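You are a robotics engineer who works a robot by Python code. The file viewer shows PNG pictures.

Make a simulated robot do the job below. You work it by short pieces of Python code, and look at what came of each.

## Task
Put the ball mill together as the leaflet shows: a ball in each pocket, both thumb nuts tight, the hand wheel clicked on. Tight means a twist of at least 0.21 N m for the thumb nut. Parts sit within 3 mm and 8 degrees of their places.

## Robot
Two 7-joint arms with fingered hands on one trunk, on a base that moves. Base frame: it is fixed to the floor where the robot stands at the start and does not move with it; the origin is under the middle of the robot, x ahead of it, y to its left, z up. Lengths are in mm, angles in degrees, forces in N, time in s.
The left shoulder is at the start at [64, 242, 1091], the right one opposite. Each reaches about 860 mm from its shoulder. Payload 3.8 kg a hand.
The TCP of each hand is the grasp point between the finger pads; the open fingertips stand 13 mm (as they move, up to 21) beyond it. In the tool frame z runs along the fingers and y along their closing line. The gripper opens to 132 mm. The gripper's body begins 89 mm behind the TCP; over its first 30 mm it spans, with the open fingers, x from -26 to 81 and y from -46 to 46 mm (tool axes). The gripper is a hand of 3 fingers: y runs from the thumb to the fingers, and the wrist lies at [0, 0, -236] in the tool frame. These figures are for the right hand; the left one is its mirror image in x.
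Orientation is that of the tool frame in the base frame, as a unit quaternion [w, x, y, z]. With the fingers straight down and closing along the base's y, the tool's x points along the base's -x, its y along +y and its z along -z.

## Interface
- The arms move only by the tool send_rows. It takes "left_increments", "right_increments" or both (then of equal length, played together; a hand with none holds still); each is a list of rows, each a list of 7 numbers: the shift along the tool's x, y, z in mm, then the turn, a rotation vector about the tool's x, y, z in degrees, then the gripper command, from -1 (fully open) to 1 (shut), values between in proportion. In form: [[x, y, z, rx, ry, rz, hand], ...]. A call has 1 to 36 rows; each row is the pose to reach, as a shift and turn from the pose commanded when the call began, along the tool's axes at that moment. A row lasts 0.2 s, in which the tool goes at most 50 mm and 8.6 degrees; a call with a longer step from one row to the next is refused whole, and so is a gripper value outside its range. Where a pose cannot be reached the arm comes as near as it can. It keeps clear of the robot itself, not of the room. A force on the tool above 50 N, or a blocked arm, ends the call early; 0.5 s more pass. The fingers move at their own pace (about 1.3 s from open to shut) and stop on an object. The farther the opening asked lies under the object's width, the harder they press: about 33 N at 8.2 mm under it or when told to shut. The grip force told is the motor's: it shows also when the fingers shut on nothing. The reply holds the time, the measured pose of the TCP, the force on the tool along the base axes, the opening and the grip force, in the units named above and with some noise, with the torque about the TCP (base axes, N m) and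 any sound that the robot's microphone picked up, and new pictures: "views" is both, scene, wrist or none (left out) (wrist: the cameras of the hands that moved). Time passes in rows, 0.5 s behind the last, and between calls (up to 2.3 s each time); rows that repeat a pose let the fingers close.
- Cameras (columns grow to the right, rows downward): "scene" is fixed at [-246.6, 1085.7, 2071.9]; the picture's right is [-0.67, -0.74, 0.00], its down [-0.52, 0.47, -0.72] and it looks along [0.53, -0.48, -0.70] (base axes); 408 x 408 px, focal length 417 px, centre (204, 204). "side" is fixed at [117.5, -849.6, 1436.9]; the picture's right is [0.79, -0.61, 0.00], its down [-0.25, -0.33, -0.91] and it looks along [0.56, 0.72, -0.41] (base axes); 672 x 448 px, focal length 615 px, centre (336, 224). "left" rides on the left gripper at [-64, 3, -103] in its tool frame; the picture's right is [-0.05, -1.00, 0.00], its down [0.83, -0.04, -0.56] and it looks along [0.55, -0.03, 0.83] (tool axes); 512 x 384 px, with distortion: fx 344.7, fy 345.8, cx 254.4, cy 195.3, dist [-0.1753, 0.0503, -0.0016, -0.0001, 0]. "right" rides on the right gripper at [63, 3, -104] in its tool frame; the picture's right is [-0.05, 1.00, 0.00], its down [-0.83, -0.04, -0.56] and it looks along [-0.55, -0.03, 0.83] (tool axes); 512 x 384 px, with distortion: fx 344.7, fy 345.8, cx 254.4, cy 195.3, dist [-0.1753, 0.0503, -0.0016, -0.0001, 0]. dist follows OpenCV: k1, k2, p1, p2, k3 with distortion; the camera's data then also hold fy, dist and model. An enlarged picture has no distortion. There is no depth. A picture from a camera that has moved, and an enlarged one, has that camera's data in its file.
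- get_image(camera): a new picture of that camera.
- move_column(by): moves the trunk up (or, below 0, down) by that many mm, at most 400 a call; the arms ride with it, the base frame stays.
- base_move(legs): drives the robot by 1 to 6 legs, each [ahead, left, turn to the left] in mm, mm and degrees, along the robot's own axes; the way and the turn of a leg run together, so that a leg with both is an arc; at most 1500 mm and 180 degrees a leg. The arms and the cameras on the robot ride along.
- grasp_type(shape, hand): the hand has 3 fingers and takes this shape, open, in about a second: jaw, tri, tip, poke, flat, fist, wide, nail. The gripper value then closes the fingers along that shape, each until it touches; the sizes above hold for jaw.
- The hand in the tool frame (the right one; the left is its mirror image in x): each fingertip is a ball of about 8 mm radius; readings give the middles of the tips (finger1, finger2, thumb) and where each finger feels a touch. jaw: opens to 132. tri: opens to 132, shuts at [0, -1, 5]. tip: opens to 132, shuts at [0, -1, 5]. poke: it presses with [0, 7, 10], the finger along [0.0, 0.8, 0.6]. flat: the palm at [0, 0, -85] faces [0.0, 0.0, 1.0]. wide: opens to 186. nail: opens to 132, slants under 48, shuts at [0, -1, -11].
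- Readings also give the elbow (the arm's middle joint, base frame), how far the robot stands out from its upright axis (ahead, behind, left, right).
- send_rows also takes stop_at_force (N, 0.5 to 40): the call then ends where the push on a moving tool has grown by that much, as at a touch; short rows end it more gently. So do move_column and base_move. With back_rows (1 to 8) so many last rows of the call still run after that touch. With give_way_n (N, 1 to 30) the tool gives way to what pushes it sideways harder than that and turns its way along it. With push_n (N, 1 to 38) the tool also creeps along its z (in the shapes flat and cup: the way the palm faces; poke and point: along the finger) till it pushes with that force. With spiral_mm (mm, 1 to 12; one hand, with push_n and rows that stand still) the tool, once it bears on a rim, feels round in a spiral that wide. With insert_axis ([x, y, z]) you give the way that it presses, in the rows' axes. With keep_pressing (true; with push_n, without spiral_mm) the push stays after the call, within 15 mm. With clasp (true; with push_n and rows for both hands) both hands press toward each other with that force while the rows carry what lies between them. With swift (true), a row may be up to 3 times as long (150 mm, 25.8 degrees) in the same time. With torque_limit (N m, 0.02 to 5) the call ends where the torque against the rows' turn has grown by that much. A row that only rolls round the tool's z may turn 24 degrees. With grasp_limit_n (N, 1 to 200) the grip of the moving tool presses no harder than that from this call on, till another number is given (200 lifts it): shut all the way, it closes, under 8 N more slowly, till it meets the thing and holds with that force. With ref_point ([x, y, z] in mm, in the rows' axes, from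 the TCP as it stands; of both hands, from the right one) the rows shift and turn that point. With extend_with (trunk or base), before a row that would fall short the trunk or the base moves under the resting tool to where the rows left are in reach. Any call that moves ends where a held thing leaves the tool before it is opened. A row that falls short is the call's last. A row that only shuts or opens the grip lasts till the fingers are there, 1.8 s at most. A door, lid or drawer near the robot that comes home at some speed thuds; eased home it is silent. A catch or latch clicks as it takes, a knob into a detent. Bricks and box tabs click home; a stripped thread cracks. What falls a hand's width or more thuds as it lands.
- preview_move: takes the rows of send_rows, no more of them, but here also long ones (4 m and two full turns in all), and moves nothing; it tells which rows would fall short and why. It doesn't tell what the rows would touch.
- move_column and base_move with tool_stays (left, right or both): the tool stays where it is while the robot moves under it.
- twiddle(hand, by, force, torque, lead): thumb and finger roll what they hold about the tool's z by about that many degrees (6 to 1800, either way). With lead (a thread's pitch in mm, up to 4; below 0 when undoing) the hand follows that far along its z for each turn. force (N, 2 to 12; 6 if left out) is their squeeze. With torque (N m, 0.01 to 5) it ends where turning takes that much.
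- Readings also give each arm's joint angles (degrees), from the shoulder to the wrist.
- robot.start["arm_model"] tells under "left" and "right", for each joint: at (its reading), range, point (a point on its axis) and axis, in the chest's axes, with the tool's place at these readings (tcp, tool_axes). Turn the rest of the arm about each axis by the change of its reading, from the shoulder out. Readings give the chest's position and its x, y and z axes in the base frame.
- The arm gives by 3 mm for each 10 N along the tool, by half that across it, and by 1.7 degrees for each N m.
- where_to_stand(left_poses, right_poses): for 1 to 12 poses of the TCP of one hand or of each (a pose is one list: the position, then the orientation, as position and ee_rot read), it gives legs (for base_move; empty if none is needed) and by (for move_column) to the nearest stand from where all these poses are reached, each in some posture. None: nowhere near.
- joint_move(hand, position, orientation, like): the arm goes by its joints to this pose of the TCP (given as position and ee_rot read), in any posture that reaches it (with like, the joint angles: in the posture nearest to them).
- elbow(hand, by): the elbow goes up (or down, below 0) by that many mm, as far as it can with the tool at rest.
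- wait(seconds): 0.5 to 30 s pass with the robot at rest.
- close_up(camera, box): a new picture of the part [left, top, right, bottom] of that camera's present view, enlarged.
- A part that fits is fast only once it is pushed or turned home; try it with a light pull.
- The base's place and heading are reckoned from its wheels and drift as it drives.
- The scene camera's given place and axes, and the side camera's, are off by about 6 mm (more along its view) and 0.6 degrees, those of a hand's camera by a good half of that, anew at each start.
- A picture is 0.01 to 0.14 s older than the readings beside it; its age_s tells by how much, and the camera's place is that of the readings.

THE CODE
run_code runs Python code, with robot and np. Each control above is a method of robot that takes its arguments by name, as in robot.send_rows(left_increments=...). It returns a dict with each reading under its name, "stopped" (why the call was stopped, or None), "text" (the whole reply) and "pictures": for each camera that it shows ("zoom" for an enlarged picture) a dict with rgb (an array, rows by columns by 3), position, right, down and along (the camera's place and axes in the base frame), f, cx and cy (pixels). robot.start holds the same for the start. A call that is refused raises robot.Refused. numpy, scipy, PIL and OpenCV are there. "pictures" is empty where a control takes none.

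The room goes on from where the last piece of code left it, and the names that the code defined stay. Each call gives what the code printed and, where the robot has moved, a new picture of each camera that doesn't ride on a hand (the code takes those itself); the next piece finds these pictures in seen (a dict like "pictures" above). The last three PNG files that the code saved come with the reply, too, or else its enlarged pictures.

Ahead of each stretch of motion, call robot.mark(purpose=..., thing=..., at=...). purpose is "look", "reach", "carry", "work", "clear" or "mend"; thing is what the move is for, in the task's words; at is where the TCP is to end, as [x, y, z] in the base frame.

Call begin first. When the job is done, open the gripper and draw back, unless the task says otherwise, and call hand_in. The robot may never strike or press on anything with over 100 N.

Request:
begin()

```text
The code runs in /workdir/runs/start0.
time: 0.0
left_position: [287.6, 331.0, 1151.9]
left_ee_rot: [0.0, 0.0, 1.0, 0.001]
left_wrist_force: [-0.6, -0.2, 0.2]
left_ft_torque: [-0.01, -0.02, -0.01]
left_finger_gap: 131.9
left_grasp_force: 0.0
left_shape: jaw
left_fingertips: [[-12.0, 74.4, 4.8], [12.2, 73.6, 5.2], [-0.4, -74.4, 3.3]]
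left_joint angles: [35.9, 116.0, 34.7, 115.2, -43.9, 114.9, -38.2]
left_elbow: [112.0, 523.7, 1242.9]
right_position: [303.3, 17.7, 1232.6]
right_ee_rot: [0.0, 0.0, 1.0, 0.001]
right_wrist_force: [-0.5, 0.1, -0.1]
right_ft_torque: [0.0, 0.01, 0.0]
right_finger_gap: 131.7
right_grasp_force: 0.0
right_shape: jaw
right_fingertips: [[12.5, 73.3, 5.2], [-12.2, 75.0, 4.6], [0.4, -75.2, 4.4]]
right_joint angles: [148.2, 38.9, -55.0, 89.0, 130.3, -115.2, 10.3]
right_elbow: [328.7, -242.7, 1324.0]
trunk travel left (down, up): [-400.0, 82.0]
robot x, y, heading: [0.0, 0.5, 0.1]
stands out: [400.0, 280.0, 599.0, 312.0]
chest position: [33.5, 0.4, 1100.6]
chest axes: [[0.9148, 0.0, -0.4039], [0.0, 1.0, 0.0], [0.4039, 0.0, 0.9148]]
at 0 s; pictures: scene, side
```

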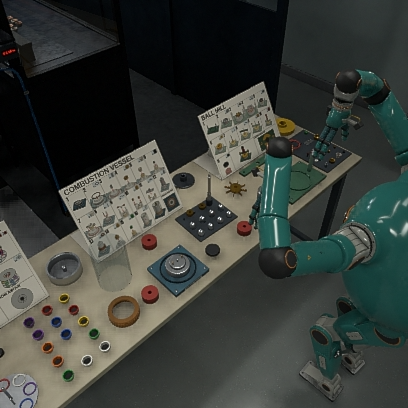

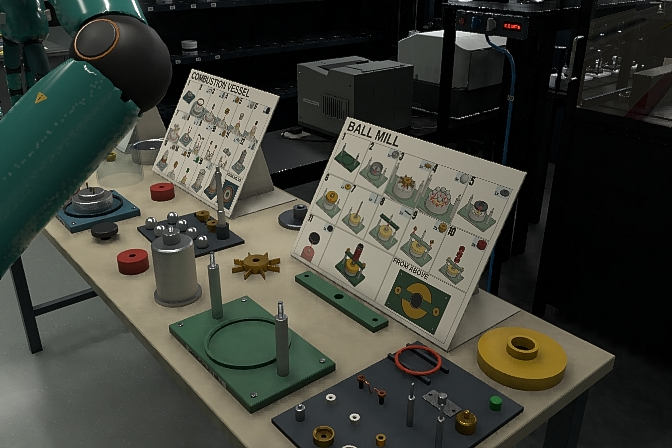

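```python
print(robot.start.keys())
print(robot.start['arm_model'])
for k,p in robot.start['pictures'].items():
    print(k,{a:b for a,b in p.items() if a!='rgb'})
r=robot.close_up(camera='side',box=[285,105,535,355])
print(r['text'])
print(r['pictures']['zoom']['rgb'].shape)
```

```text
dict_keys(['stopped', 'text', 'time', 'left_position', 'left_ee_rot', 'left_wrist_force', 'left_ft_torque', 'left_finger_gap', 'left_grasp_force', 'left_shape', 'left_fingertips', 'left_joint angles', 'left_elbow', 'right_position', 'right_ee_rot', 'right_wrist_force', 'right_ft_torque', 'right_finger_gap', 'right_grasp_force', 'right_shape', 'right_fingertips', 'right_joint angles', 'right_elbow', 'trunk travel left (down, up)', 'robot x, y, heading', 'stands out', 'chest position', 'chest axes', 'pictures', 'arm_model'])
{'left': {'at': [35.88, 115.97, 34.67, 115.2, -43.9, 114.91, -38.19], 'range': [[-66.0, 170.0], [-23.0, 147.0], [-147.0, 147.0], [2.0, 144.0], [-164.0, 164.0], [-115.0, 115.0], [-172.0, 172.0]], 'point': [[20.0, 173.9, 0.0], [32.0, 241.8, 3.7], [23.3, 329.5, 43.4], [13.1, 523.7, 161.7], [47.6, 475.7, 242.0], [117.0, 331.5, 365.9], [139.2, 331.5, 315.6]], 'axis': [[0.0, -0.9553, -0.2955], [0.8103, -0.1732, 0.5599], [0.0895, -0.9076, -0.4102], [0.9373, 0.2161, -0.2736], [-0.343, 0.7122, -0.6125], [0.7187, 0.6188, 0.3171], [-0.4041, 0.0006, 0.9147]], 'slides': [False, False, False, False, False, False, False], 'tcp': [212.5, 331.4, 149.7], 'tool_axes': [[-0.9147, -0.0007, -0.4041], [-0.0004, 1.0, -0.0008], [0.4041, -0.0006, -0.9147]]}, 'right': {'at': [148.19, 38.94, -55.01, 88.98, 130.27, -115.16, 10.26], 'range': [[-66.0, 170.0], [-23.0, 147.0], [-147.0, 147.0], [2.0, 144.0], [-164.0, 164.0], [-115.0, 115.0], [-172.0, 172.0]], 'point': [[20.0, -173.9, 0.0], [30.8, -231.8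, 36.0], [78.1, -243.4, 119.6], [178.9, -244.3, 323.6], [163.2, -163.6, 380.0], [98.8, 16.6, 445.9], [121.0, 16.7, 395.6]], 'axis': [[0.0, -0.9553, 0.2955], [0.8498, -0.1558, -0.5035], [0.4895, -0.1208, 0.8636], [-0.8082, -0.4346, 0.3974], [-0.3185, 0.8902, 0.3257], [0.9003, 0.1767, 0.3977], [0.4038, 0.0015, -0.9148]], 'slides': [False, False, False, False, False, False, False], 'tcp': [194.2, 16.9, 229.7], 'tool_axes': [[-0.9148, 0.0014, -0.4038], [0.0007, 1.0, 0.002], [0.4038, 0.0015, -0.9148]]}}
scene {'position': array([-246.6, 1085.7, 2071.9]), 'right': array([-0.6716, -0.7409,  0.    ]), 'down': array([-0.5163,  0.4681, -0.7171]), 'along': array([ 0.5313, -0.4817, -0.6969]), 'f': 416.7, 'cx': 204.0, 'cy': 204.0, 'age_s': 0.097}
right {'position': array([ 241.3,   21.2, 1336.7]), 'right': array([5.490e-02, 9.985e-01, 3.000e-04]), 'down': array([ 0.8308, -0.0458,  0.5547]), 'along': array([ 0.5539, -0.0303, -0.832 ]), 'f': 344.7, 'cx': 254.4, 'cy': 195.3, 'fy': 345.8, 'dist': array([-1.753e-01,  5.030e-02, -1.600e-03, -1.000e-04,  0.000e+00]), 'model': 'radial', 'age_s': 0.127}
left {'position': array([ 353.3,  335.7, 1255.9]), 'right': array([ 5.310e-02, -9.986e-01,  2.000e-04]), 'down': array([-0.83 , -0.044,  0.556]), 'along': array([-0.5552, -0.0297, -0.8312]), 'f': 344.7, 'cx': 254.4, 'cy': 195.3, 'fy': 345.8, 'dist': array([-1.753e-01,  5.030e-02, -1.600e-03, -1.000e-04,  0.000e+00]), 'model': 'radial', 'age_s': 0.109}
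side {'position': array([ 117.5, -849.6, 1436.9]), 'right': array([ 0.7896, -0.6136,  0.    ]), 'down': array([-0.2541, -0.327 , -0.9102]), 'along': array([ 0.5585,  0.7187, -0.4141]), 'f': 615.4, 'cx': 336.0, 'cy': 224.0, 'age_s': 0.126}
1.79 times; it has an f, cx and cy of its own
(448, 672, 3)
at 0 s; pictures: 002_zoom.png
```

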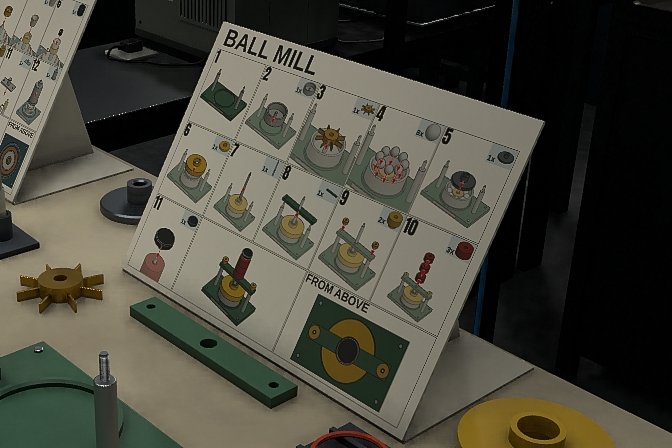

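```python
import cv2
from PIL import Image
def save(name,img):
    Image.fromarray(np.asarray(img).astype(np.uint8)).save(name)
def zoom(cam,box):
    return robot.close_up(camera=cam,box=[float(b) for b in box])['pictures']['zoom']
def proj(p,X):
    X=np.atleast_2d(np.asarray(X,float))
    d=X-p['position']
    x=d@p['right']/(d@p['along']); y=d@p['down']/(d@p['along'])
    if 'dist' in p and p['dist'] is not None:
        k1,k2,p1,p2,k3=p['dist']; r2=x*x+y*y
        rad=1+k1*r2+k2*r2**2+k3*r2**3
        x,y=x*rad+2*p1*x*y+p2*(r2+2*x*x), y*rad+p1*(r2+2*y*y)+2*p2*x*y
    return np.stack([p['f']*x+p['cx'],p.get('fy',p['f'])*y+p['cy']],-1)
def ray(p,u,v):
    x=(u-p['cx'])/p['f']; y=(v-p['cy'])/p.get('fy',p['f'])
    if 'dist' in p and p['dist'] is not None:
        k1,k2,p1,p2,k3=p['dist']; x0,y0=x,y
        for i in range(30):
            r2=x*x+y*y; rad=1+k1*r2+k2*r2**2+k3*r2**3
            x=(x0-(2*p1*x*y+p2*(r2+2*x*x)))/rad; y=(y0-(p1*(r2+2*y*y)+2*p2*x*y))/rad
    d=p['along']+x*p['right']+y*p['down']
    return d/np.linalg.norm(d)
def onz(p,u,v,z):
    d=ray(p,u,v); t=(z-p['position'][2])/d[2]
    return p['position']+t*d
def tri(obs):
    A=np.zeros((3,3)); b=np.zeros(3); L=[]
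    for p,u,v in obs:
        d=ray(p,u,v); M=np.eye(3)-np.outer(d,d); A+=M; b+=M@p['position']; L.append((M,p['position']))
    X=np.linalg.solve(A,b)
    return X,[round(float(np.linalg.norm(M@(X-o))),2) for M,o in L]
np.set_printoptions(precision=2,suppress=True,linewidth=150)
side=robot.start['pictures']['side']; scene=robot.start['pictures']['scene']
# mosaic at 6x
def mosaic(cam,box,s=6):
    base=robot.start['pictures'][cam]
    W=int((box[2]-box[0])*s); H=int((box[3]-box[1])*s)
    out=np.zeros((H,W,3),np.uint8)
    h,w=base['rgb'].shape[:2]
    tw,th=w/s,h/s
    y=box[1]
    while y<box[3]:
        x=box[0]
        while x<box[2]:
            xx=min(x,w-tw); yy=min(y,h-th)
            z=zoom(cam,[xx,yy,xx+tw,yy+th])
            k=z['f']/base['f']
            # zoom px -> base px
            A=np.array([[s/k,0,(base['cx']-z['cx']/k-box[0])*s],[0,s/k,(base['cy']-z['cy']/k-box[1])*s]])
            t=cv2.warpAffine(z['rgb'],A,(W,H),flags=cv2.INTER_LINEAR,borderMode=cv2.BORDER_REPLICATE)
            m=cv2.warpAffine(np.ones(z['rgb'].shape[:2],np.uint8),A,(W,H),flags=cv2.INTER_NEAREST)
            out[m>0]=t[m>0]
            x+=tw-2
        y+=th-2
    d={a:b for a,b in base.items()}
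    d.update(rgb=out,f=base['f']*s,cx=(base['cx']-box[0])*s,cy=(base['cy']-box[1])*s)
    return d
z=zoom('side',[320,130,432,204.67]); print({a:b for a,b in z.items() if a!='rgb'})
m=mosaic('side',[285,105,535,355])
src=np.float32([[224,22],[545,121],[404,441],[123,270]])
zf=448/250
src=np.float32([[((u-336)/zf+125)*6,((v-224)/zf+125)*6] for u,v in src])
Hh=cv2.getPerspectiveTransform(src,np.float32([[0,0],[1800,0],[1800,1400],[0,1400]]))
fl=cv2.warpPerspective(m['rgb'],Hh,(1800,1400),flags=cv2.INTER_CUBIC)
fl=np.clip(fl.astype(float)*1.5,0,255)
save('leaf.png',fl)
```

```text
{'position': array([ 117.5, -849.6, 1436.9]), 'right': array([ 0.79, -0.61,  0.  ]), 'down': array([-0.25, -0.33, -0.91]), 'along': array([ 0.56,  0.72, -0.41]), 'f': 3691.0, 'cx': 96.1, 'cy': 563.7, 'age_s': 0.126}
at 0 s; pictures: leaf.png
```

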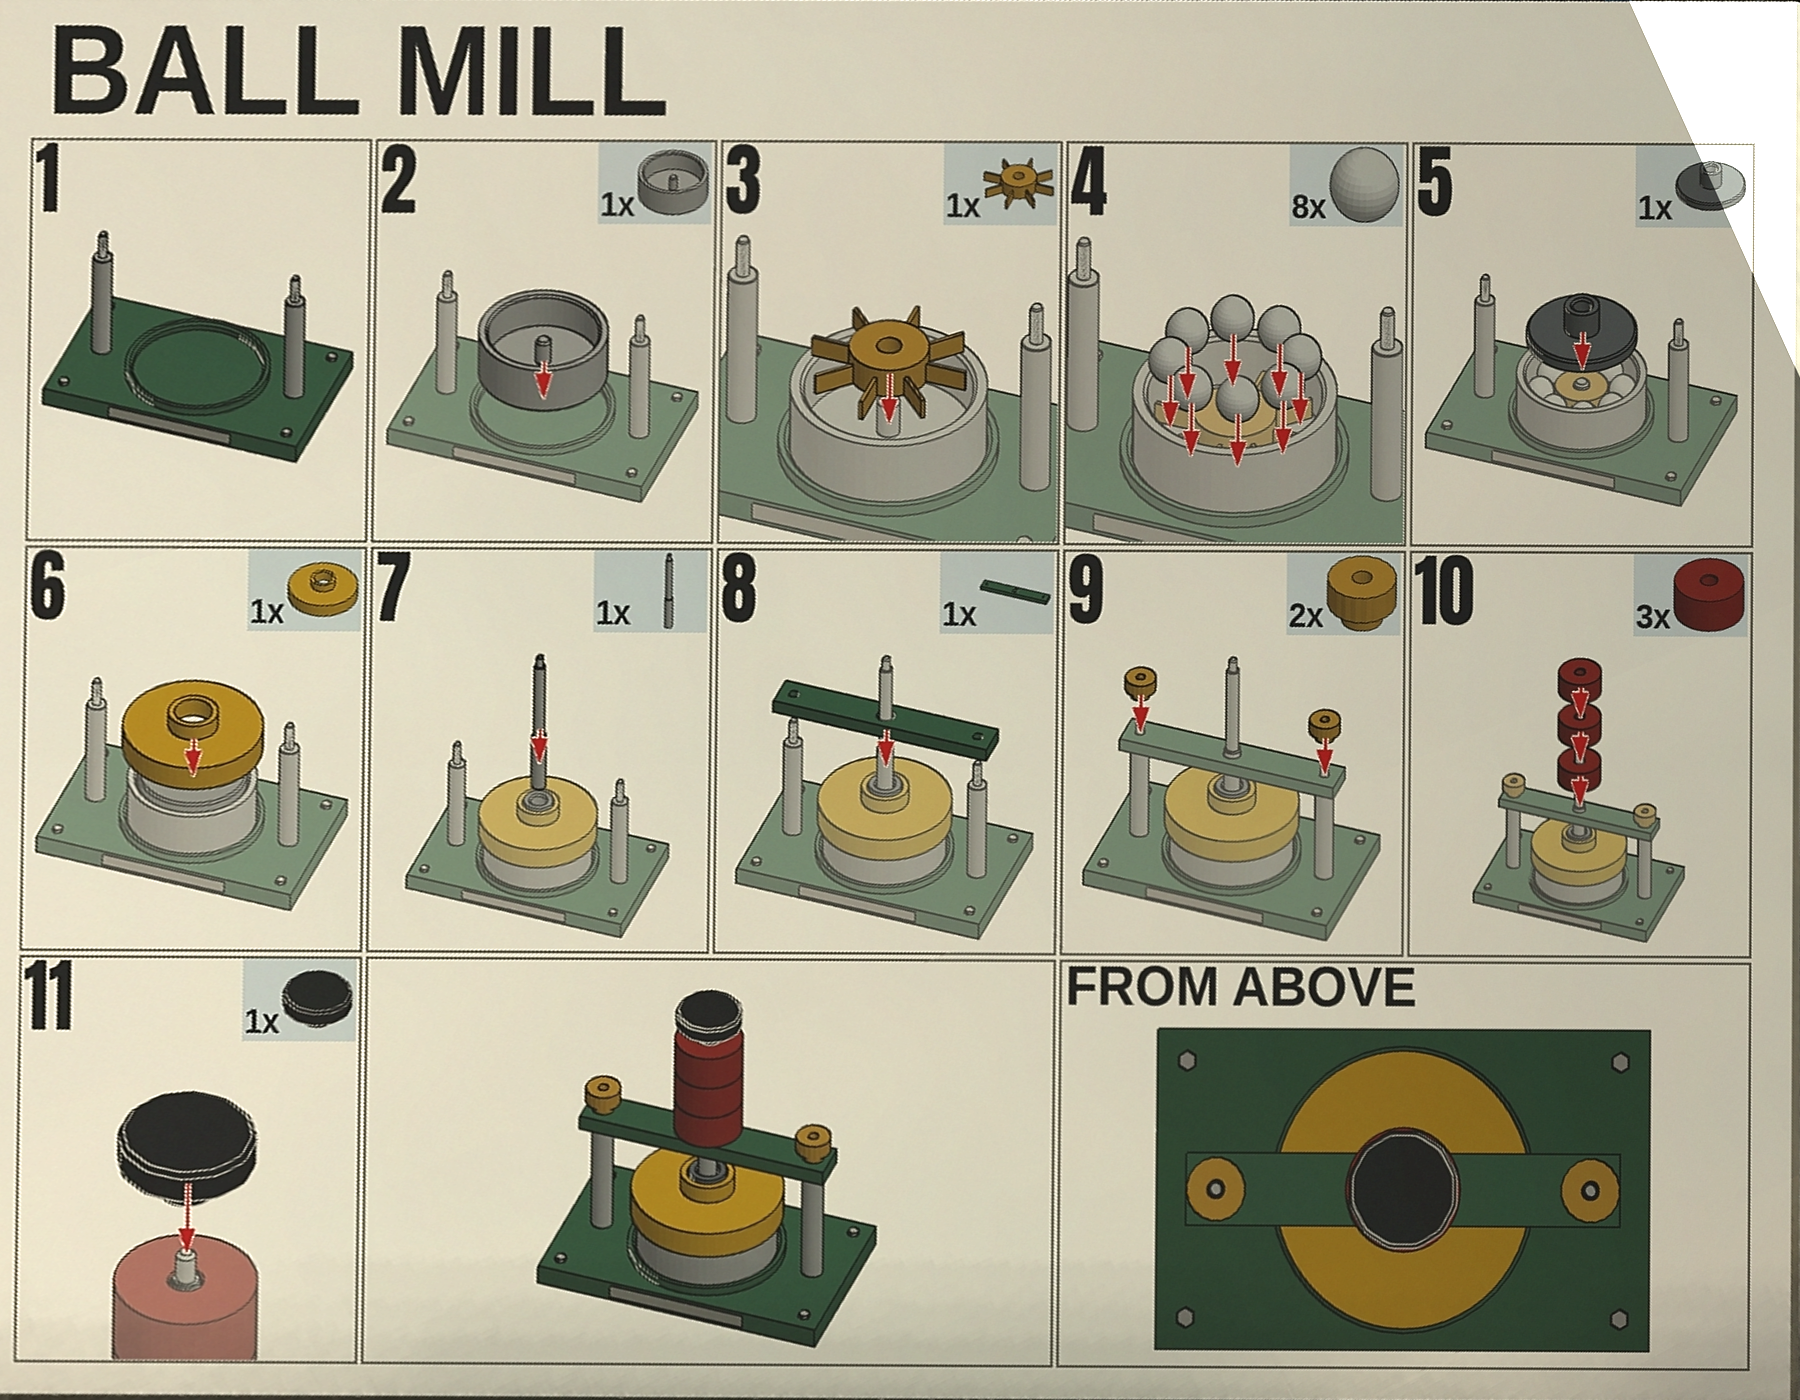

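```python
def br(img,g=0.7): return 255*(np.asarray(img)/255.)**g
S1=mosaic('side',[40,130,340,330]); save('a.png',br(S1['rgb']))
S2=mosaic('side',[150,240,620,448],s=4); save('b.png',br(S2['rgb']))
C1=mosaic('scene',[30,90,380,340],s=5); save('c.png',br(C1['rgb']))
```

```text
at 0 s; pictures: a.png, b.png, c.png
```

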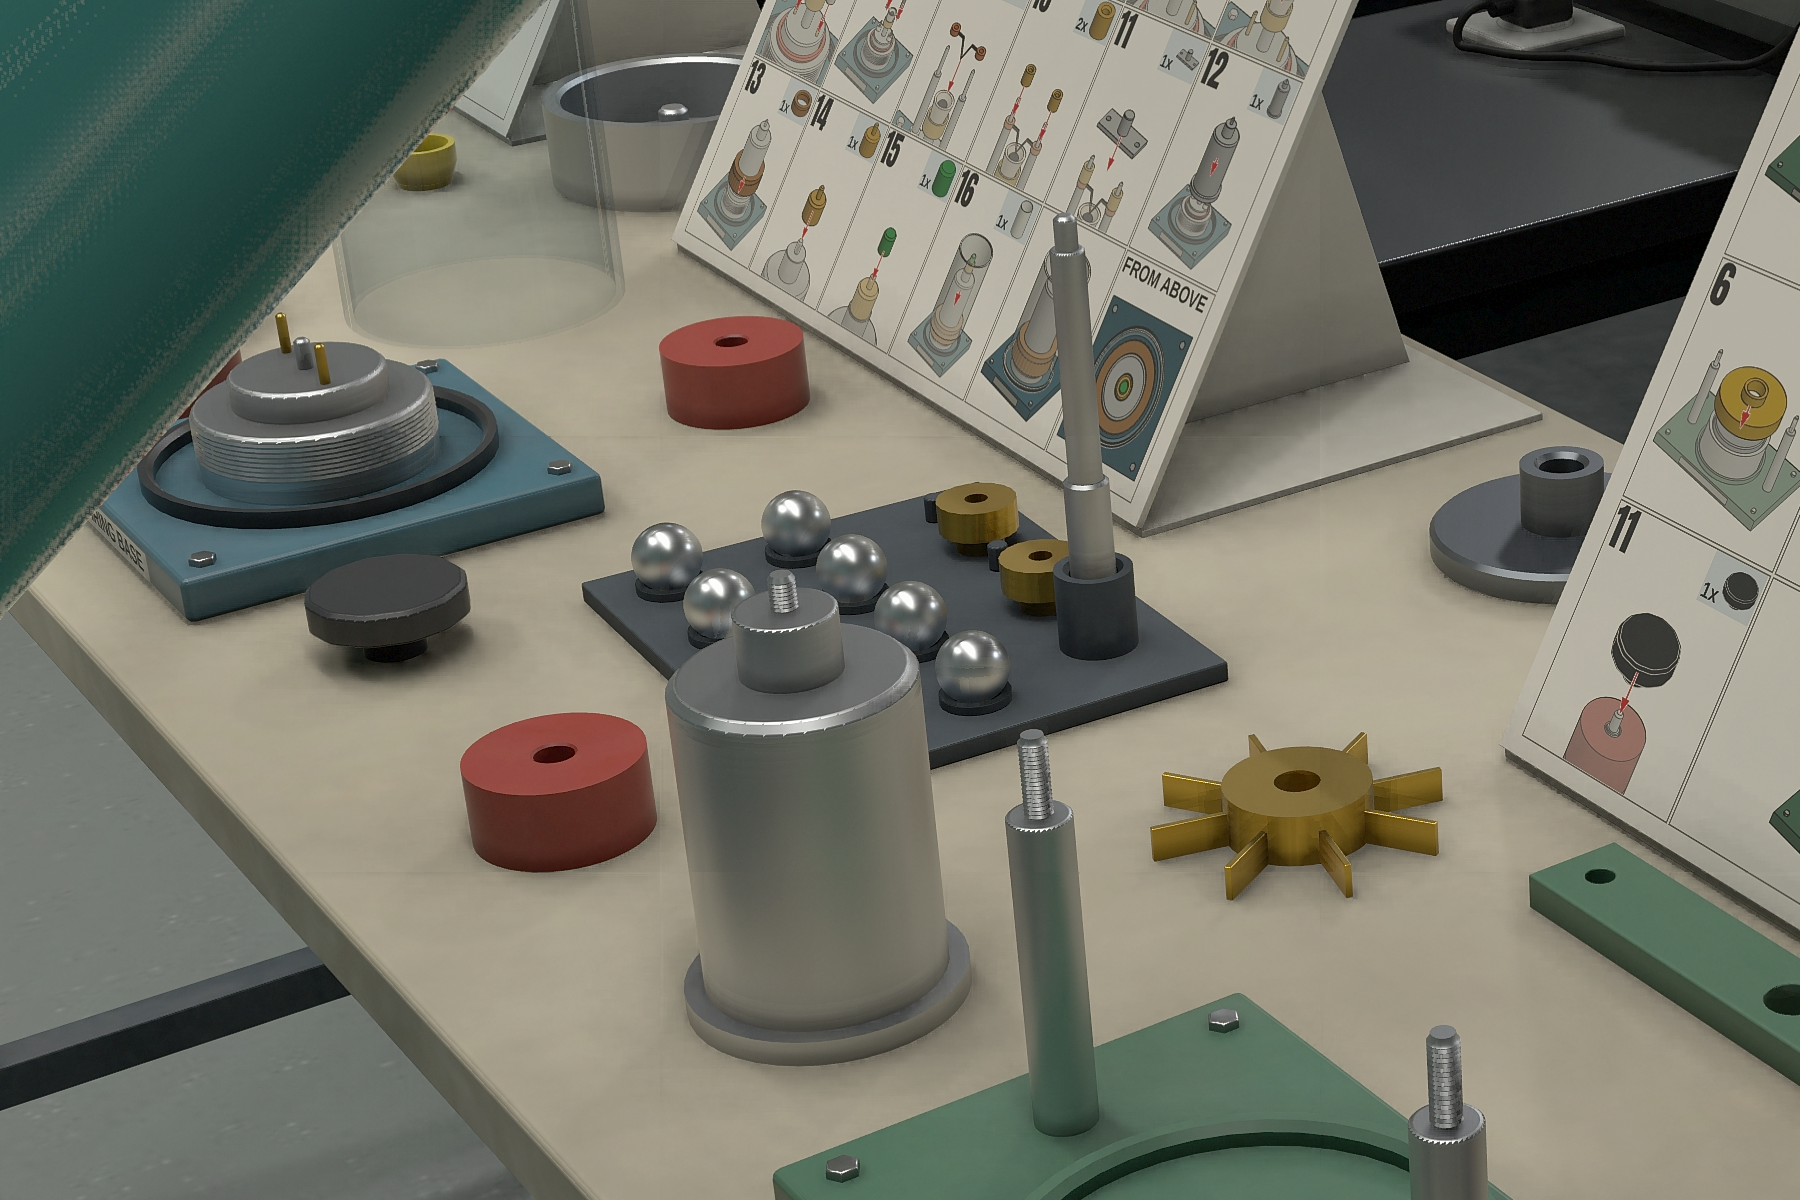

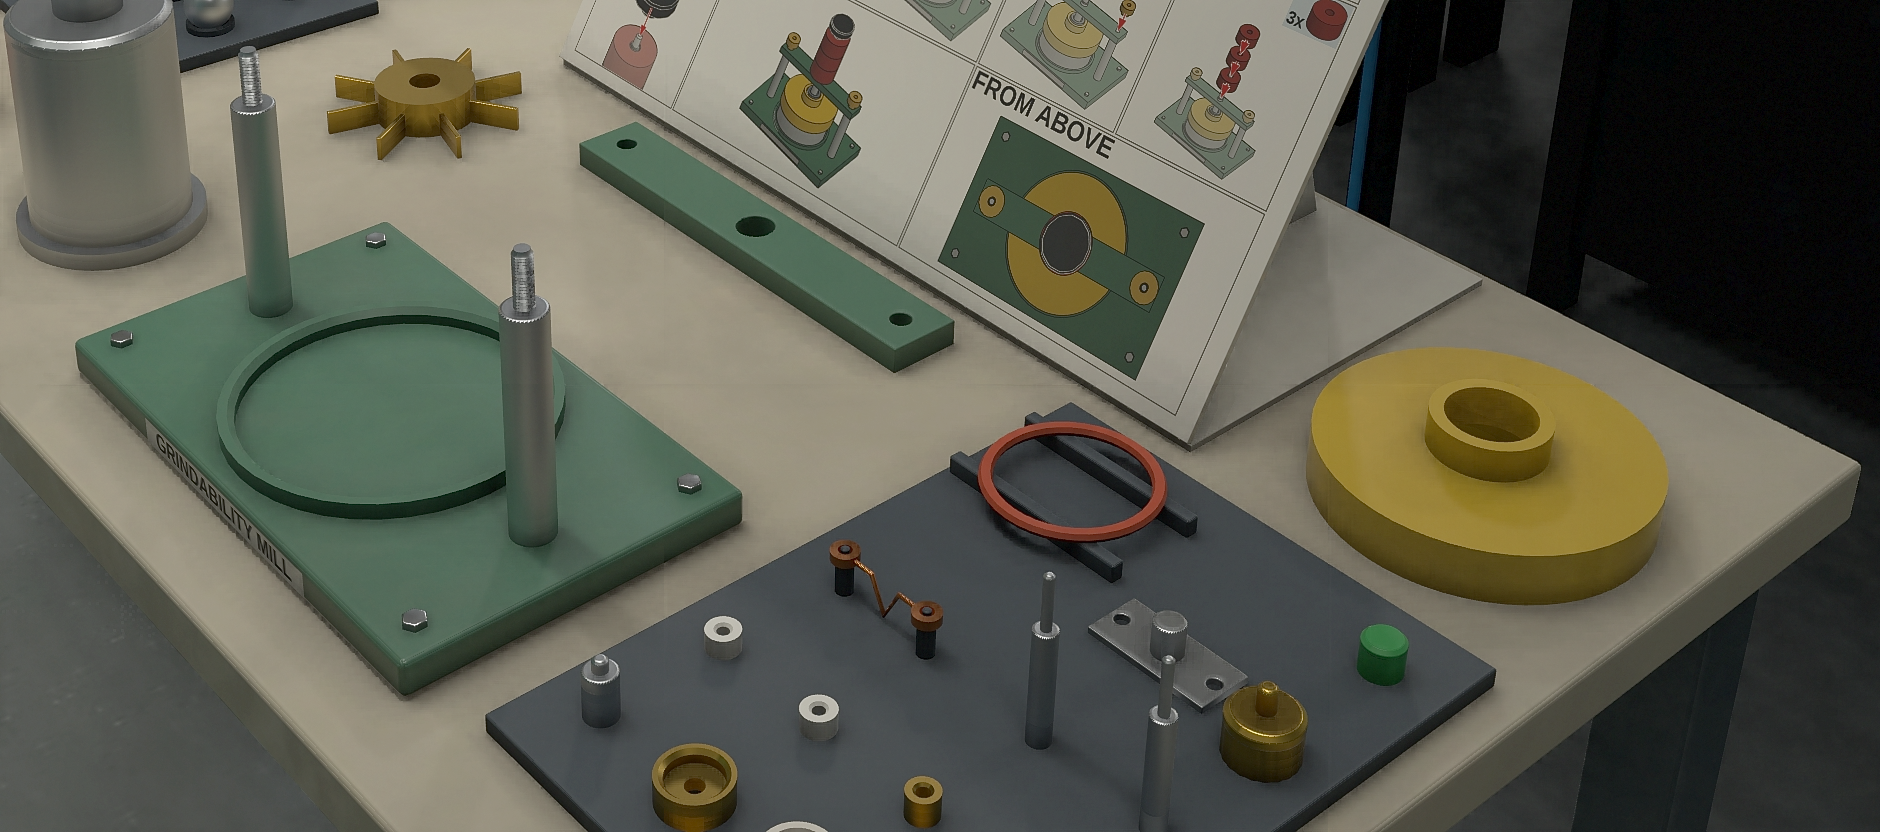

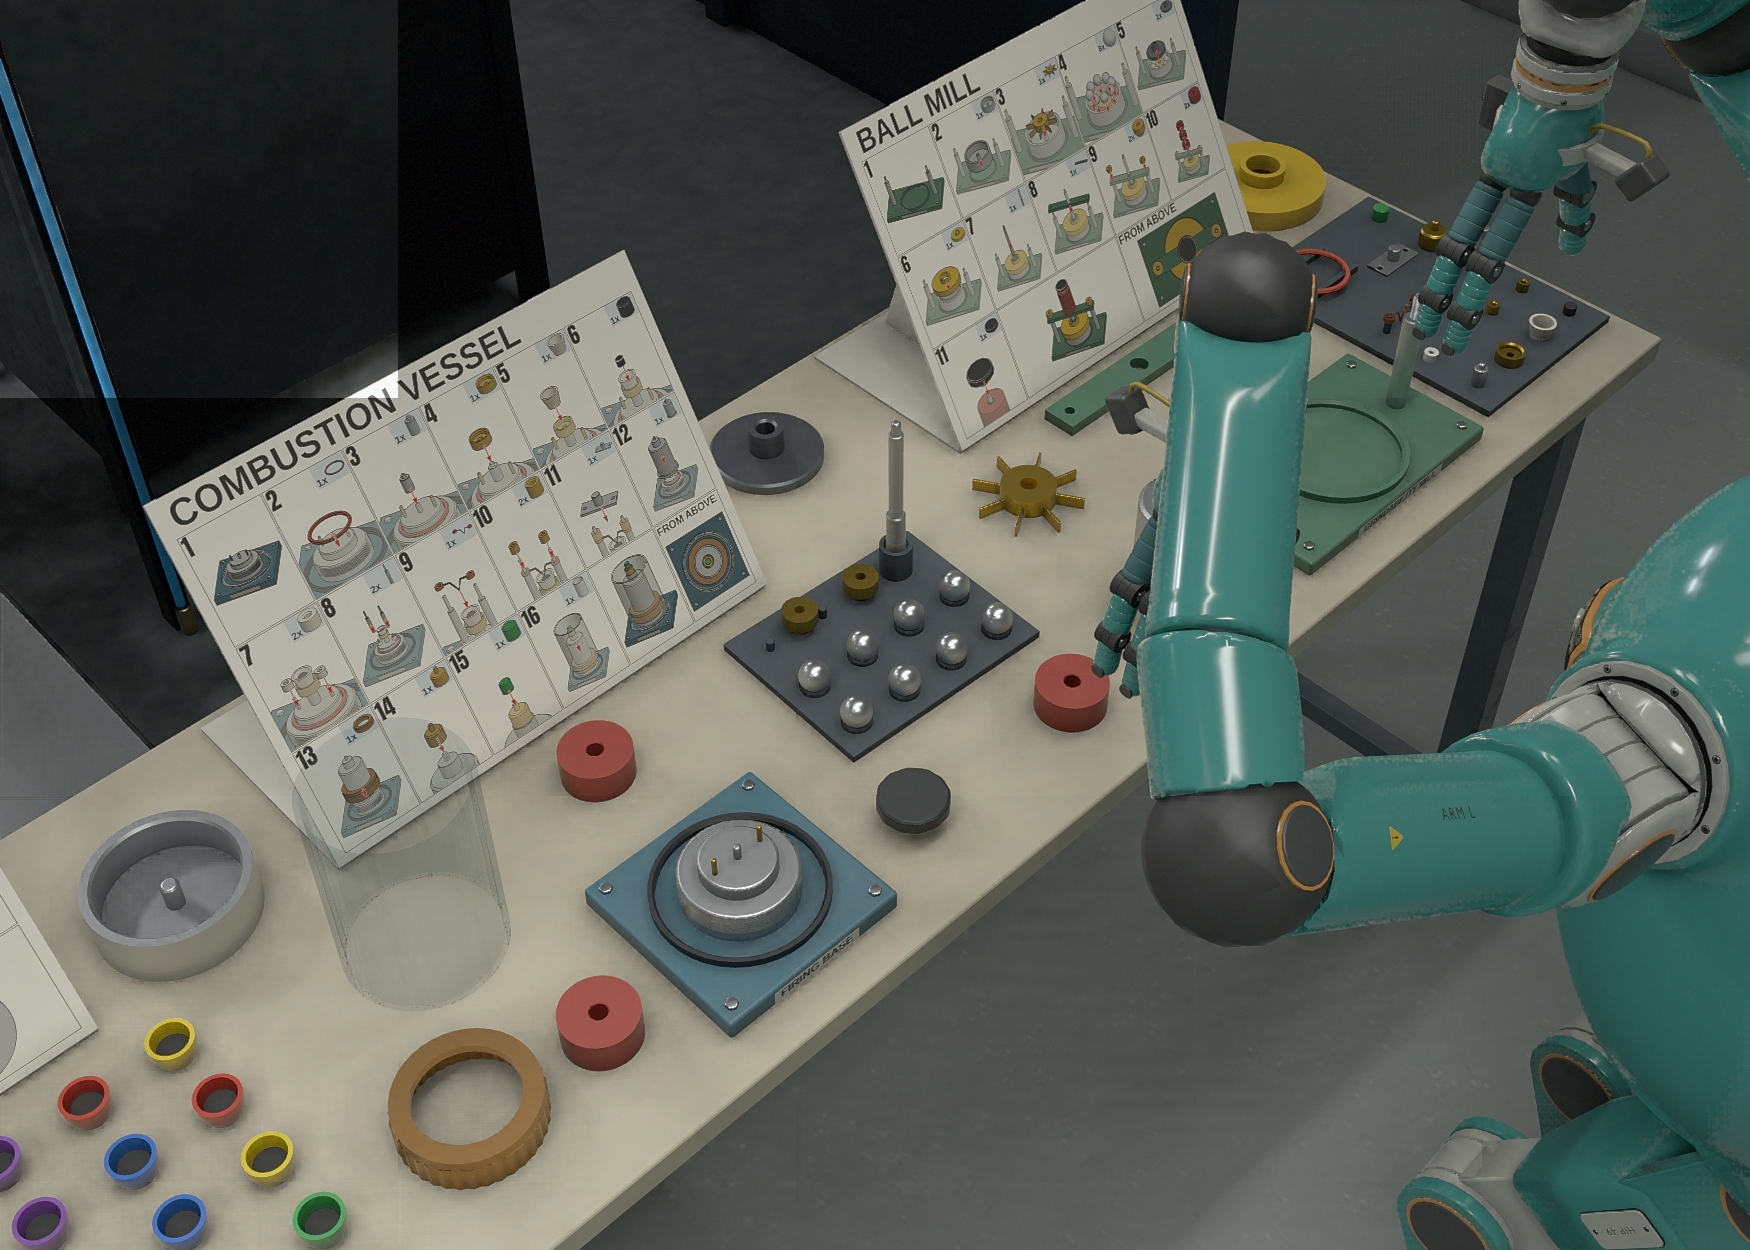

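```python
L0=robot.start['pictures']['left']; R0=robot.start['pictures']['right']
save('a.png',cv2.resize(br(L0['rgb']),None,fx=2,fy=2,interpolation=cv2.INTER_CUBIC).clip(0,255)); save('b.png',cv2.resize(br(R0['rgb']),None,fx=2,fy=2,interpolation=cv2.INTER_CUBIC).clip(0,255))
```

```text
at 0 s; pictures: a.png, b.png
```

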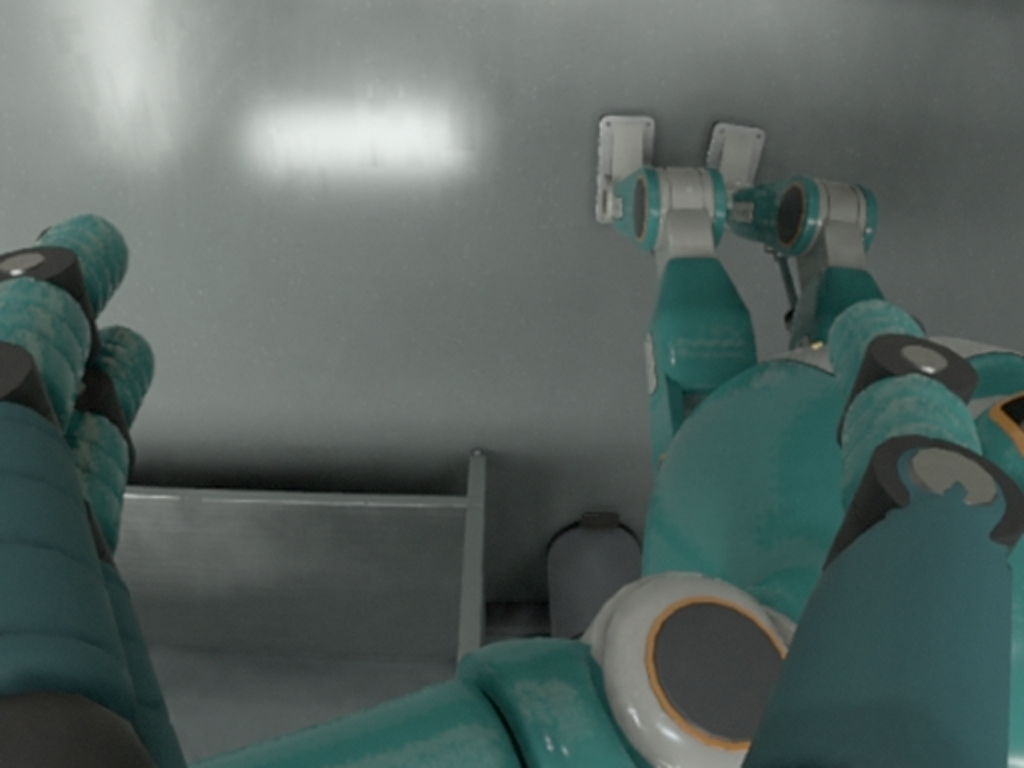

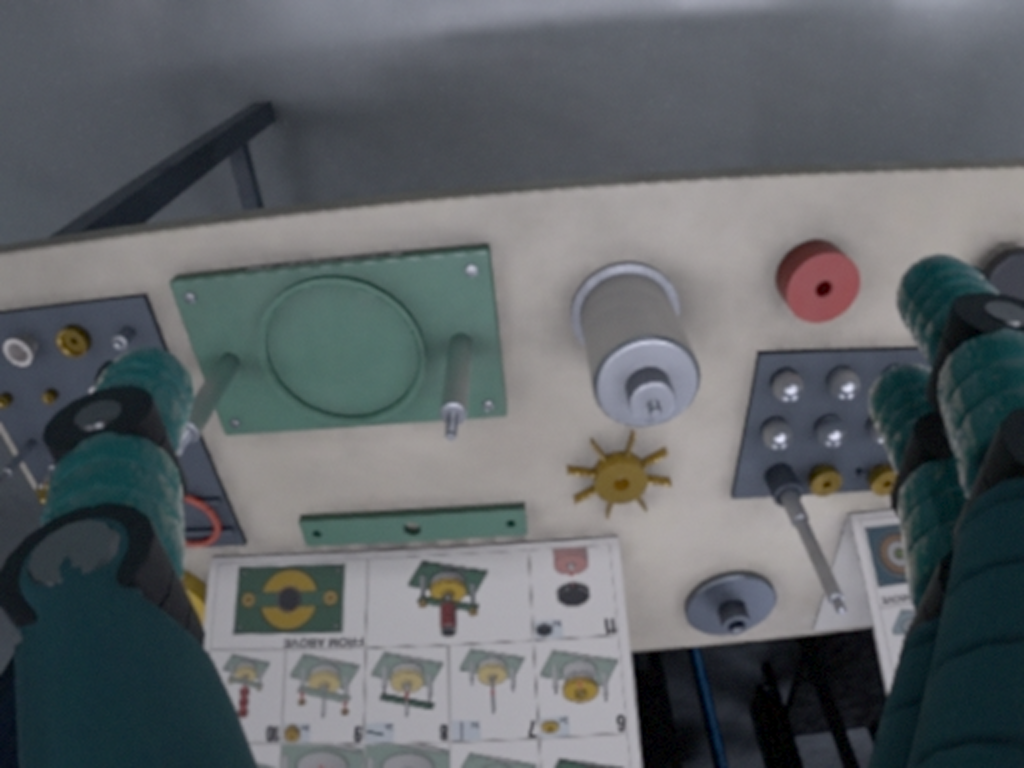

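```python
RA=zoom('right',[70,100,270,250]); RB=zoom('right',[270,110,470,260]); RC=zoom('right',[290,200,450,320])
for n,z in zip('abc',[RA,RB,RC]):
    print({a:b for a,b in z.items() if a!='rgb'},z['rgb'].shape)
    save(n+'.png',cv2.resize(br(z['rgb']),None,fx=2,fy=2,interpolation=cv2.INTER_CUBIC).clip(0,255))
```

```text
{'position': array([ 241.3,   21.2, 1336.7]), 'right': array([0.05, 1.  , 0.  ]), 'down': array([ 0.83, -0.05,  0.55]), 'along': array([ 0.55, -0.03, -0.83]), 'f': 830.5, 'cx': 473.9, 'cy': 243.8, 'age_s': 0.127} (384, 512, 3)
{'position': array([ 241.3,   21.2, 1336.7]), 'right': array([0.05, 1.  , 0.  ]), 'down': array([ 0.83, -0.05,  0.55]), 'along': array([ 0.55, -0.03, -0.83]), 'f': 808.3, 'cx': -36.7, 'cy': 217.6, 'age_s': 0.127} (384, 512, 3)
{'position': array([ 241.3,   21.2, 1336.7]), 'right': array([0.05, 1.  , 0.  ]), 'down': array([ 0.83, -0.05,  0.55]), 'along': array([ 0.55, -0.03, -0.83]), 'f': 996.6, 'cx': -103.3, 'cy': -10.9, 'age_s': 0.127} (384, 512, 3)
at 0 s; pictures: a.png, b.png, c.png
```

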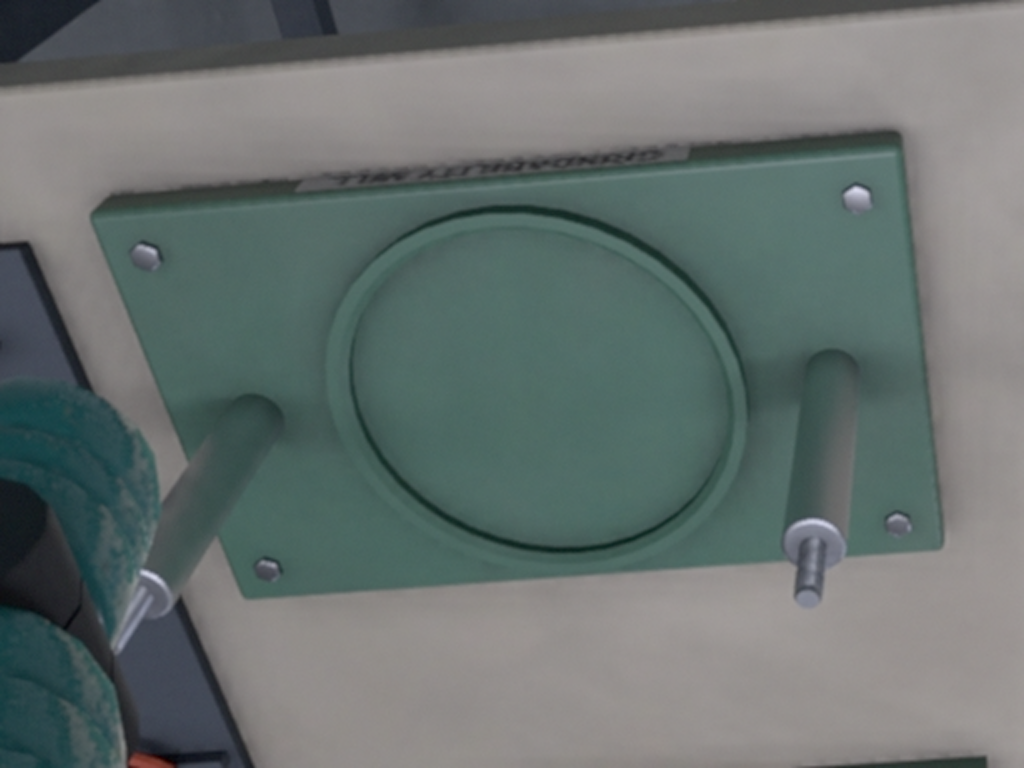

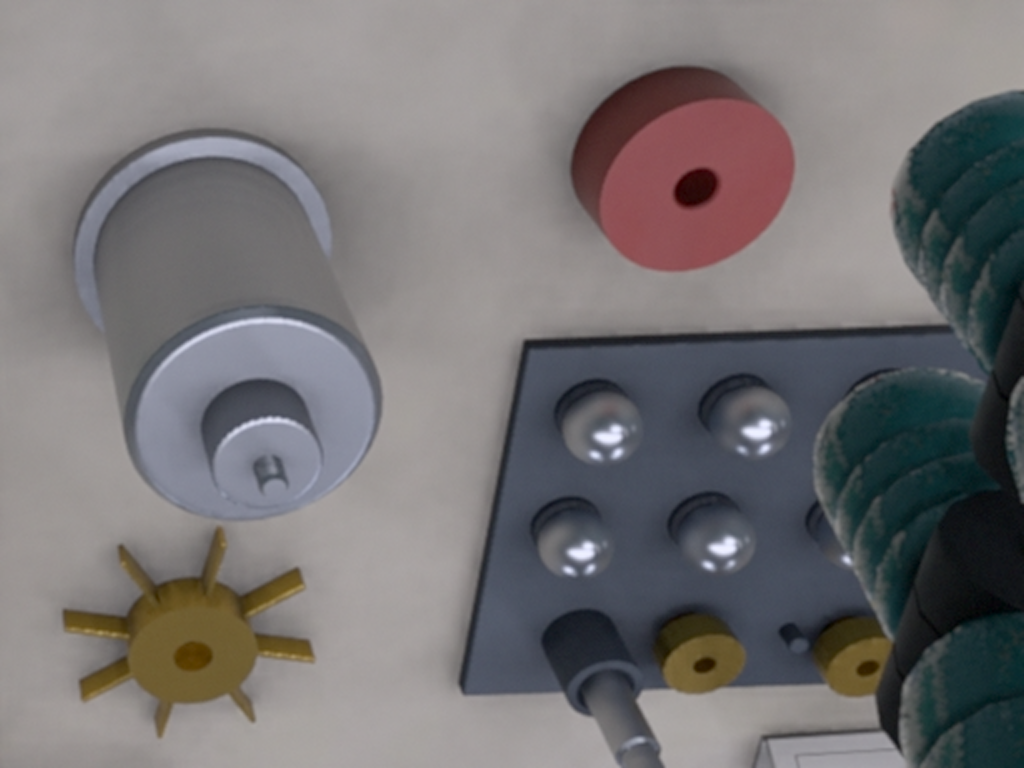

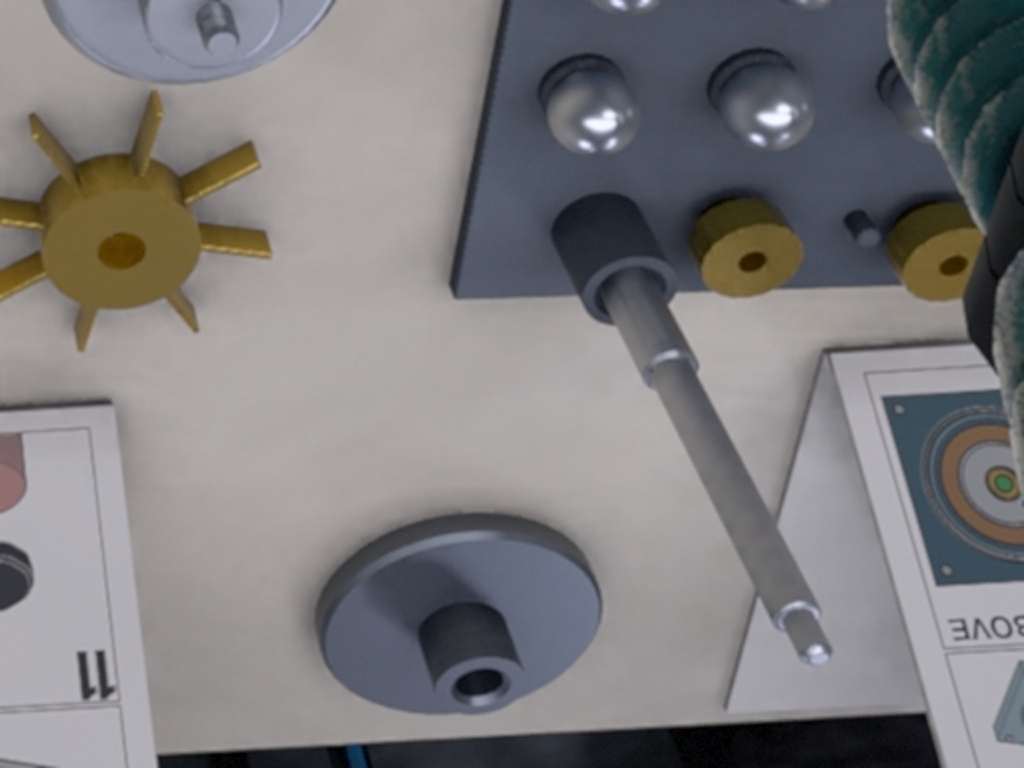

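```python
from scipy.spatial.transform import Rotation as Rot
from scipy.optimize import least_squares
def scaled(z,s):
    d=dict(z); d['f']=z['f']*s; d['cx']=z['cx']*s; d['cy']=z['cy']*s
    if 'fy' in z: d['fy']=z['fy']*s
    d['rgb']=cv2.resize(z['rgb'],None,fx=s,fy=s,interpolation=cv2.INTER_CUBIC)
    return d
V={'RA':(scaled(RA,2),'r'),'RB':(scaled(RB,2),'r'),'RC':(scaled(RC,2),'r'),'S1':(S1,'s'),'S2':(S2,'s'),'C1':(C1,'c')}
obs={
'boltA':dict(RA=(857,198),S2=(121,338),S1=(842,1165),C1=(1309,545)),
'boltB':dict(RA=(898,524),S2=(376,239),S1=(1223,1018)),
'boltC':dict(RA=(146,256),S2=(414,618),C1=(1462,425)),
'boltD':dict(RA=(268,570),S2=(689,482),C1=(1351,364)),
'postL':dict(RA=(808,597),S2=(248,50),S1=(1031,735)),
'postLsh':dict(RA=(814,543),S1=(1040,815)),
'spider':dict(RB=(193,656),RC=(122,250),S1=(1297,781),S2=(425,80),C1=(1029,483)),
'w1':dict(RB=(696,187),S1=(555,753),C1=(1072,681)),
'w2':dict(S1=(731,341),C1=(595,749)),
'nut1':dict(RB=(704,665),RC=(752,261),S1=(1040,555),C1=(860,576)),
'nut2':dict(RB=(868,667),RC=(953,265),S1=(976,498),C1=(799,608)),
'shaft':dict(RC=(817,653),S1=(1064,216),C1=(896,422)),
'ring':dict(RC=(479,684),S1=(1562,463),C1=(766,424)),
'vessel':dict(RB=(274,486),RC=(222,42),S1=(781,575)),
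'barL':dict(S2=(626,144),S1=(1600,876),C1=(1070,410)),
'barM':dict(S2=(755,226),C1=(1139,363)),
'lid':dict(S2=(1491,413),C1=(1263,164)),
'bowlpin':dict(S1=(673,108),C1=(169,884)),
'fb1':dict(S1=(202,557),C1=(875,889)),'fb2':dict(S1=(559,466),C1=(748,784)),'fb3':dict(S1=(428,365),C1=(605,887)),
'b0':dict(S1=(973,666),C1=(954,586),RB=(574,542),RC=(592,110)),
'b1':dict(S1=(910,616),C1=(908,615),RB=(717,538)),
'b2':dict(S1=(852,569),C1=(862,645)),'b3':dict(S1=(796,524),C1=(814,676)),
'b4':dict(RB=(601,425),C1=(997,618)),'b5':dict(RB=(752,421),C1=(951,649)),
'b6':dict(S1=(718,603),C1=(905,680)),'b7':dict(S1=(666,557),C1=(856,712)),
'green':dict(S2=(1384,640),C1=(1380,208)),
'wheel':dict(S1=(387,586),C1=(913,795)),
'trayA':dict(RB=(524,347),C1=(1039,632)),'trayB':dict(RC=(455,298),S1=(1227,665)),'trayC':dict(S1=(583,585),C1=(855,752)),
}
def adj(p,c):
    R=Rot.from_rotvec(np.radians(c[3:6])).as_matrix(); d=dict(p)
    d['position']=p['position']+c[:3]
    for k in('right','down','along'): d[k]=R@p[k]
    return d
names=list(obs); X0=np.array([tri([(V[k][0],*uv) for k,uv in obs[n].items()])[0] for n in names])
cams=['r','s','c']; sig={'r':[2,2,2,.2,.2,.2],'s':[4,4,4,.4,.4,.4],'c':[4,4,4,.4,.4,.4]}
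def res(x):
    C={c:x[6*i:6*i+6] for i,c in enumerate(cams)}; X=x[18:].reshape(-1,3); r=[]
    P={k:adj(v[0],C[v[1]]) for k,v in V.items()}
    for i,n in enumerate(names):
        for k,uv in obs[n].items(): r+=list((proj(P[k],X[i])[0]-uv)/1.0)
    for c in cams: r+=list(C[c]/sig[c])
    # level base
    zs=[X[names.index(b)][2] for b in('boltA','boltB','boltC','boltD')]; r+=list((zs-np.mean(zs))/0.2)
    zs=[X[names.index('b%d'%i)][2] for i in range(8)]; r+=list((zs-np.mean(zs))/0.3)
    r.append((X[names.index('w1')][2]-X[names.index('w2')][2])/0.3)
    return np.array(r)
s=least_squares(res,np.r_[np.zeros(18),X0.ravel()],loss='soft_l1')
CC={c:s.x[6*i:6*i+6] for i,c in enumerate(cams)}; print(CC, np.sqrt(np.mean(s.fun**2)))
PT={n:s.x[18:].reshape(-1,3)[i] for i,n in enumerate(names)}
VA={k:adj(v[0],CC[v[1]]) for k,v in V.items()}
for n in names: print(n,PT[n],[ (k,np.round(proj(VA[k],PT[n])[0]-uv,1).tolist()) for k,uv in obs[n].items()])
```

```text
{'r': array([-1.26, -2.58, -0.53,  0.06,  0.03, -0.08]), 's': array([10.3 ,  9.97,  0.72, -0.31, -0.09,  0.23]), 'c': array([ 0.54,  3.45,  1.43,  0.45, -0.13, -0.06])} 0.49717777878335356
boltA [443.21 -19.65 870.54] [('RA', [-0.0, -0.1]), ('S2', [0.3, -1.1]), ('S1', [-0.1, 0.4]), ('C1', [0.1, 0.1])]
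boltB [563.47 -16.05 870.54] [('RA', [-0.1, -0.2]), ('S2', [-0.4, -0.3]), ('S1', [0.4, -0.0])]
boltC [ 449.96 -239.85  870.56] [('RA', [0.1, 0.1]), ('S2', [-0.1, 0.2]), ('C1', [0.1, -0.2])]
boltD [ 570.37 -236.25  870.56] [('RA', [0.2, -0.3]), ('S2', [0.3, -0.1]), ('C1', [0.4, -0.2])]
postL [503.72 -32.62 988.27] [('RA', [-0.0, -0.2]), ('S2', [-0.4, -0.1]), ('S1', [0.4, -0.1])]
postLsh [503.97 -32.66 963.99] [('RA', [0.0, 0.9]), ('S1', [-0.5, 0.5])]
spider [656.05  97.32 870.6 ] [('RB', [-0.1, -0.3]), ('RC', [-0.2, 0.1]), ('S1', [0.1, -0.5]), ('S2', [-0.3, 0.3]), ('C1', [-0.7, 0.2])]
w1 [465.23 243.6  880.03] [('RB', [-0.3, 0.0]), ('S1', [-0.3, -0.3]), ('C1', [-0.5, -0.1])]
w2 [660.25 557.95 880.08] [('S1', [-0.1, 0.4]), ('C1', [-0.3, -0.2])]
nut1 [662.25 286.66 880.85] [('RB', [0.1, -0.5]), ('RC', [0.1, -0.1]), ('S1', [0.4, -0.2]), ('C1', [0.2, -0.4])]
nut2 [667.34 348.12 880.73] [('RB', [-0.6, 0.4]), ('RC', [0.3, -0.5]), ('S1', [0.2, -0.5]), ('C1', [0.1, 0.8])]
shaft [ 662.54  246.75 1021.28] [('RC', [-0.0, 0.7]), ('S1', [-0.3, 0.7]), ('C1', [0.1, 0.3])]
ring [850.83 227.31 888.72] [('RC', [-0.2, 0.9]), ('S1', [-0.3, 0.3]), ('C1', [0.1, 1.8])]
vessel [490.81  96.18 991.01] [('RB', [0.1, 0.4]), ('RC', [-0.1, -0.7]), ('S1', [0.3, -0.3])]
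barL [704.34  -5.15 864.65] [('S2', [0.5, 0.0]), ('S1', [-0.3, 0.0]), ('C1', [-0.0, -0.1])]
barM [ 707.33 -100.03  864.77] [('S2', [0.1, -0.1]), ('C1', [0.1, 0.2])]
lid [ 820.54 -405.28  889.4 ] [('S2', [-0.1, 0.1]), ('C1', [-0.1, -0.2])]
bowlpin [759.82 858.41 885.51] [('S1', [-0.2, 0.2]), ('C1', [-0.2, -0.4])]
fb1 [424.59 486.67 872.53] [('S1', [0.2, -0.2]), ('C1', [0.3, 0.4])]
fb2 [560.47 491.12 872.34] [('S1', [0.1, -0.1]), ('C1', [0.2, 0.3])]
fb3 [556.93 627.23 872.21] [('S1', [0.0, -0.0]), ('C1', [0.0, 0.0])]
b0 [607.63 232.3  872.99] [('S1', [-0.2, 1.4]), ('C1', [0.4, -0.8]), ('RB', [0.4, 0.3]), ('RC', [0.1, 0.3])]
b1 [608.58 283.25 872.98] [('S1', [0.0, 0.0]), ('C1', [0.0, -0.2]), ('RB', [0.1, -0.1])]
b2 [609.28 332.71 872.95] [('S1', [-0.1, 0.0]), ('C1', [-0.1, -0.4])]
b3 [609.91 382.78 872.94] [('S1', [-0.1, -0.0]), ('C1', [-0.1, -0.5])]
b4 [557.11 233.08 872.97] [('RB', [0.0, 0.2]), ('C1', [0.3, 0.3])]
b5 [558.18 284.32 873.03] [('RB', [-0.2, -0.3]), ('C1', [-0.6, -0.1])]
b6 [558.46 333.83 873.08] [('S1', [-0.1, 0.5]), ('C1', [-0.6, -0.2])]
b7 [559.57 383.72 872.91] [('S1', [-0.1, -0.1]), ('C1', [0.0, -0.4])]
green [ 704.97 -451.06  872.57] [('S2', [0.0, -0.0]), ('C1', [0.1, 0.1])]
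wheel [467.04 410.34 877.18] [('S1', [-0.1, 0.1]), ('C1', [-0.1, -0.2])]
trayA [533.65 208.19 857.53] [('RB', [-0.0, -0.0]), ('C1', [-0.0, -0.1])]
trayB [692.65 207.18 858.9 ] [('RC', [-0.0, -1.2]), ('S1', [0.6, -0.9])]
trayC [535.37 405.9  860.24] [('S1', [0.4, -0.4]), ('C1', [0.8, 2.8])]
at 0 s; pictures: none, as the robot has not moved
```

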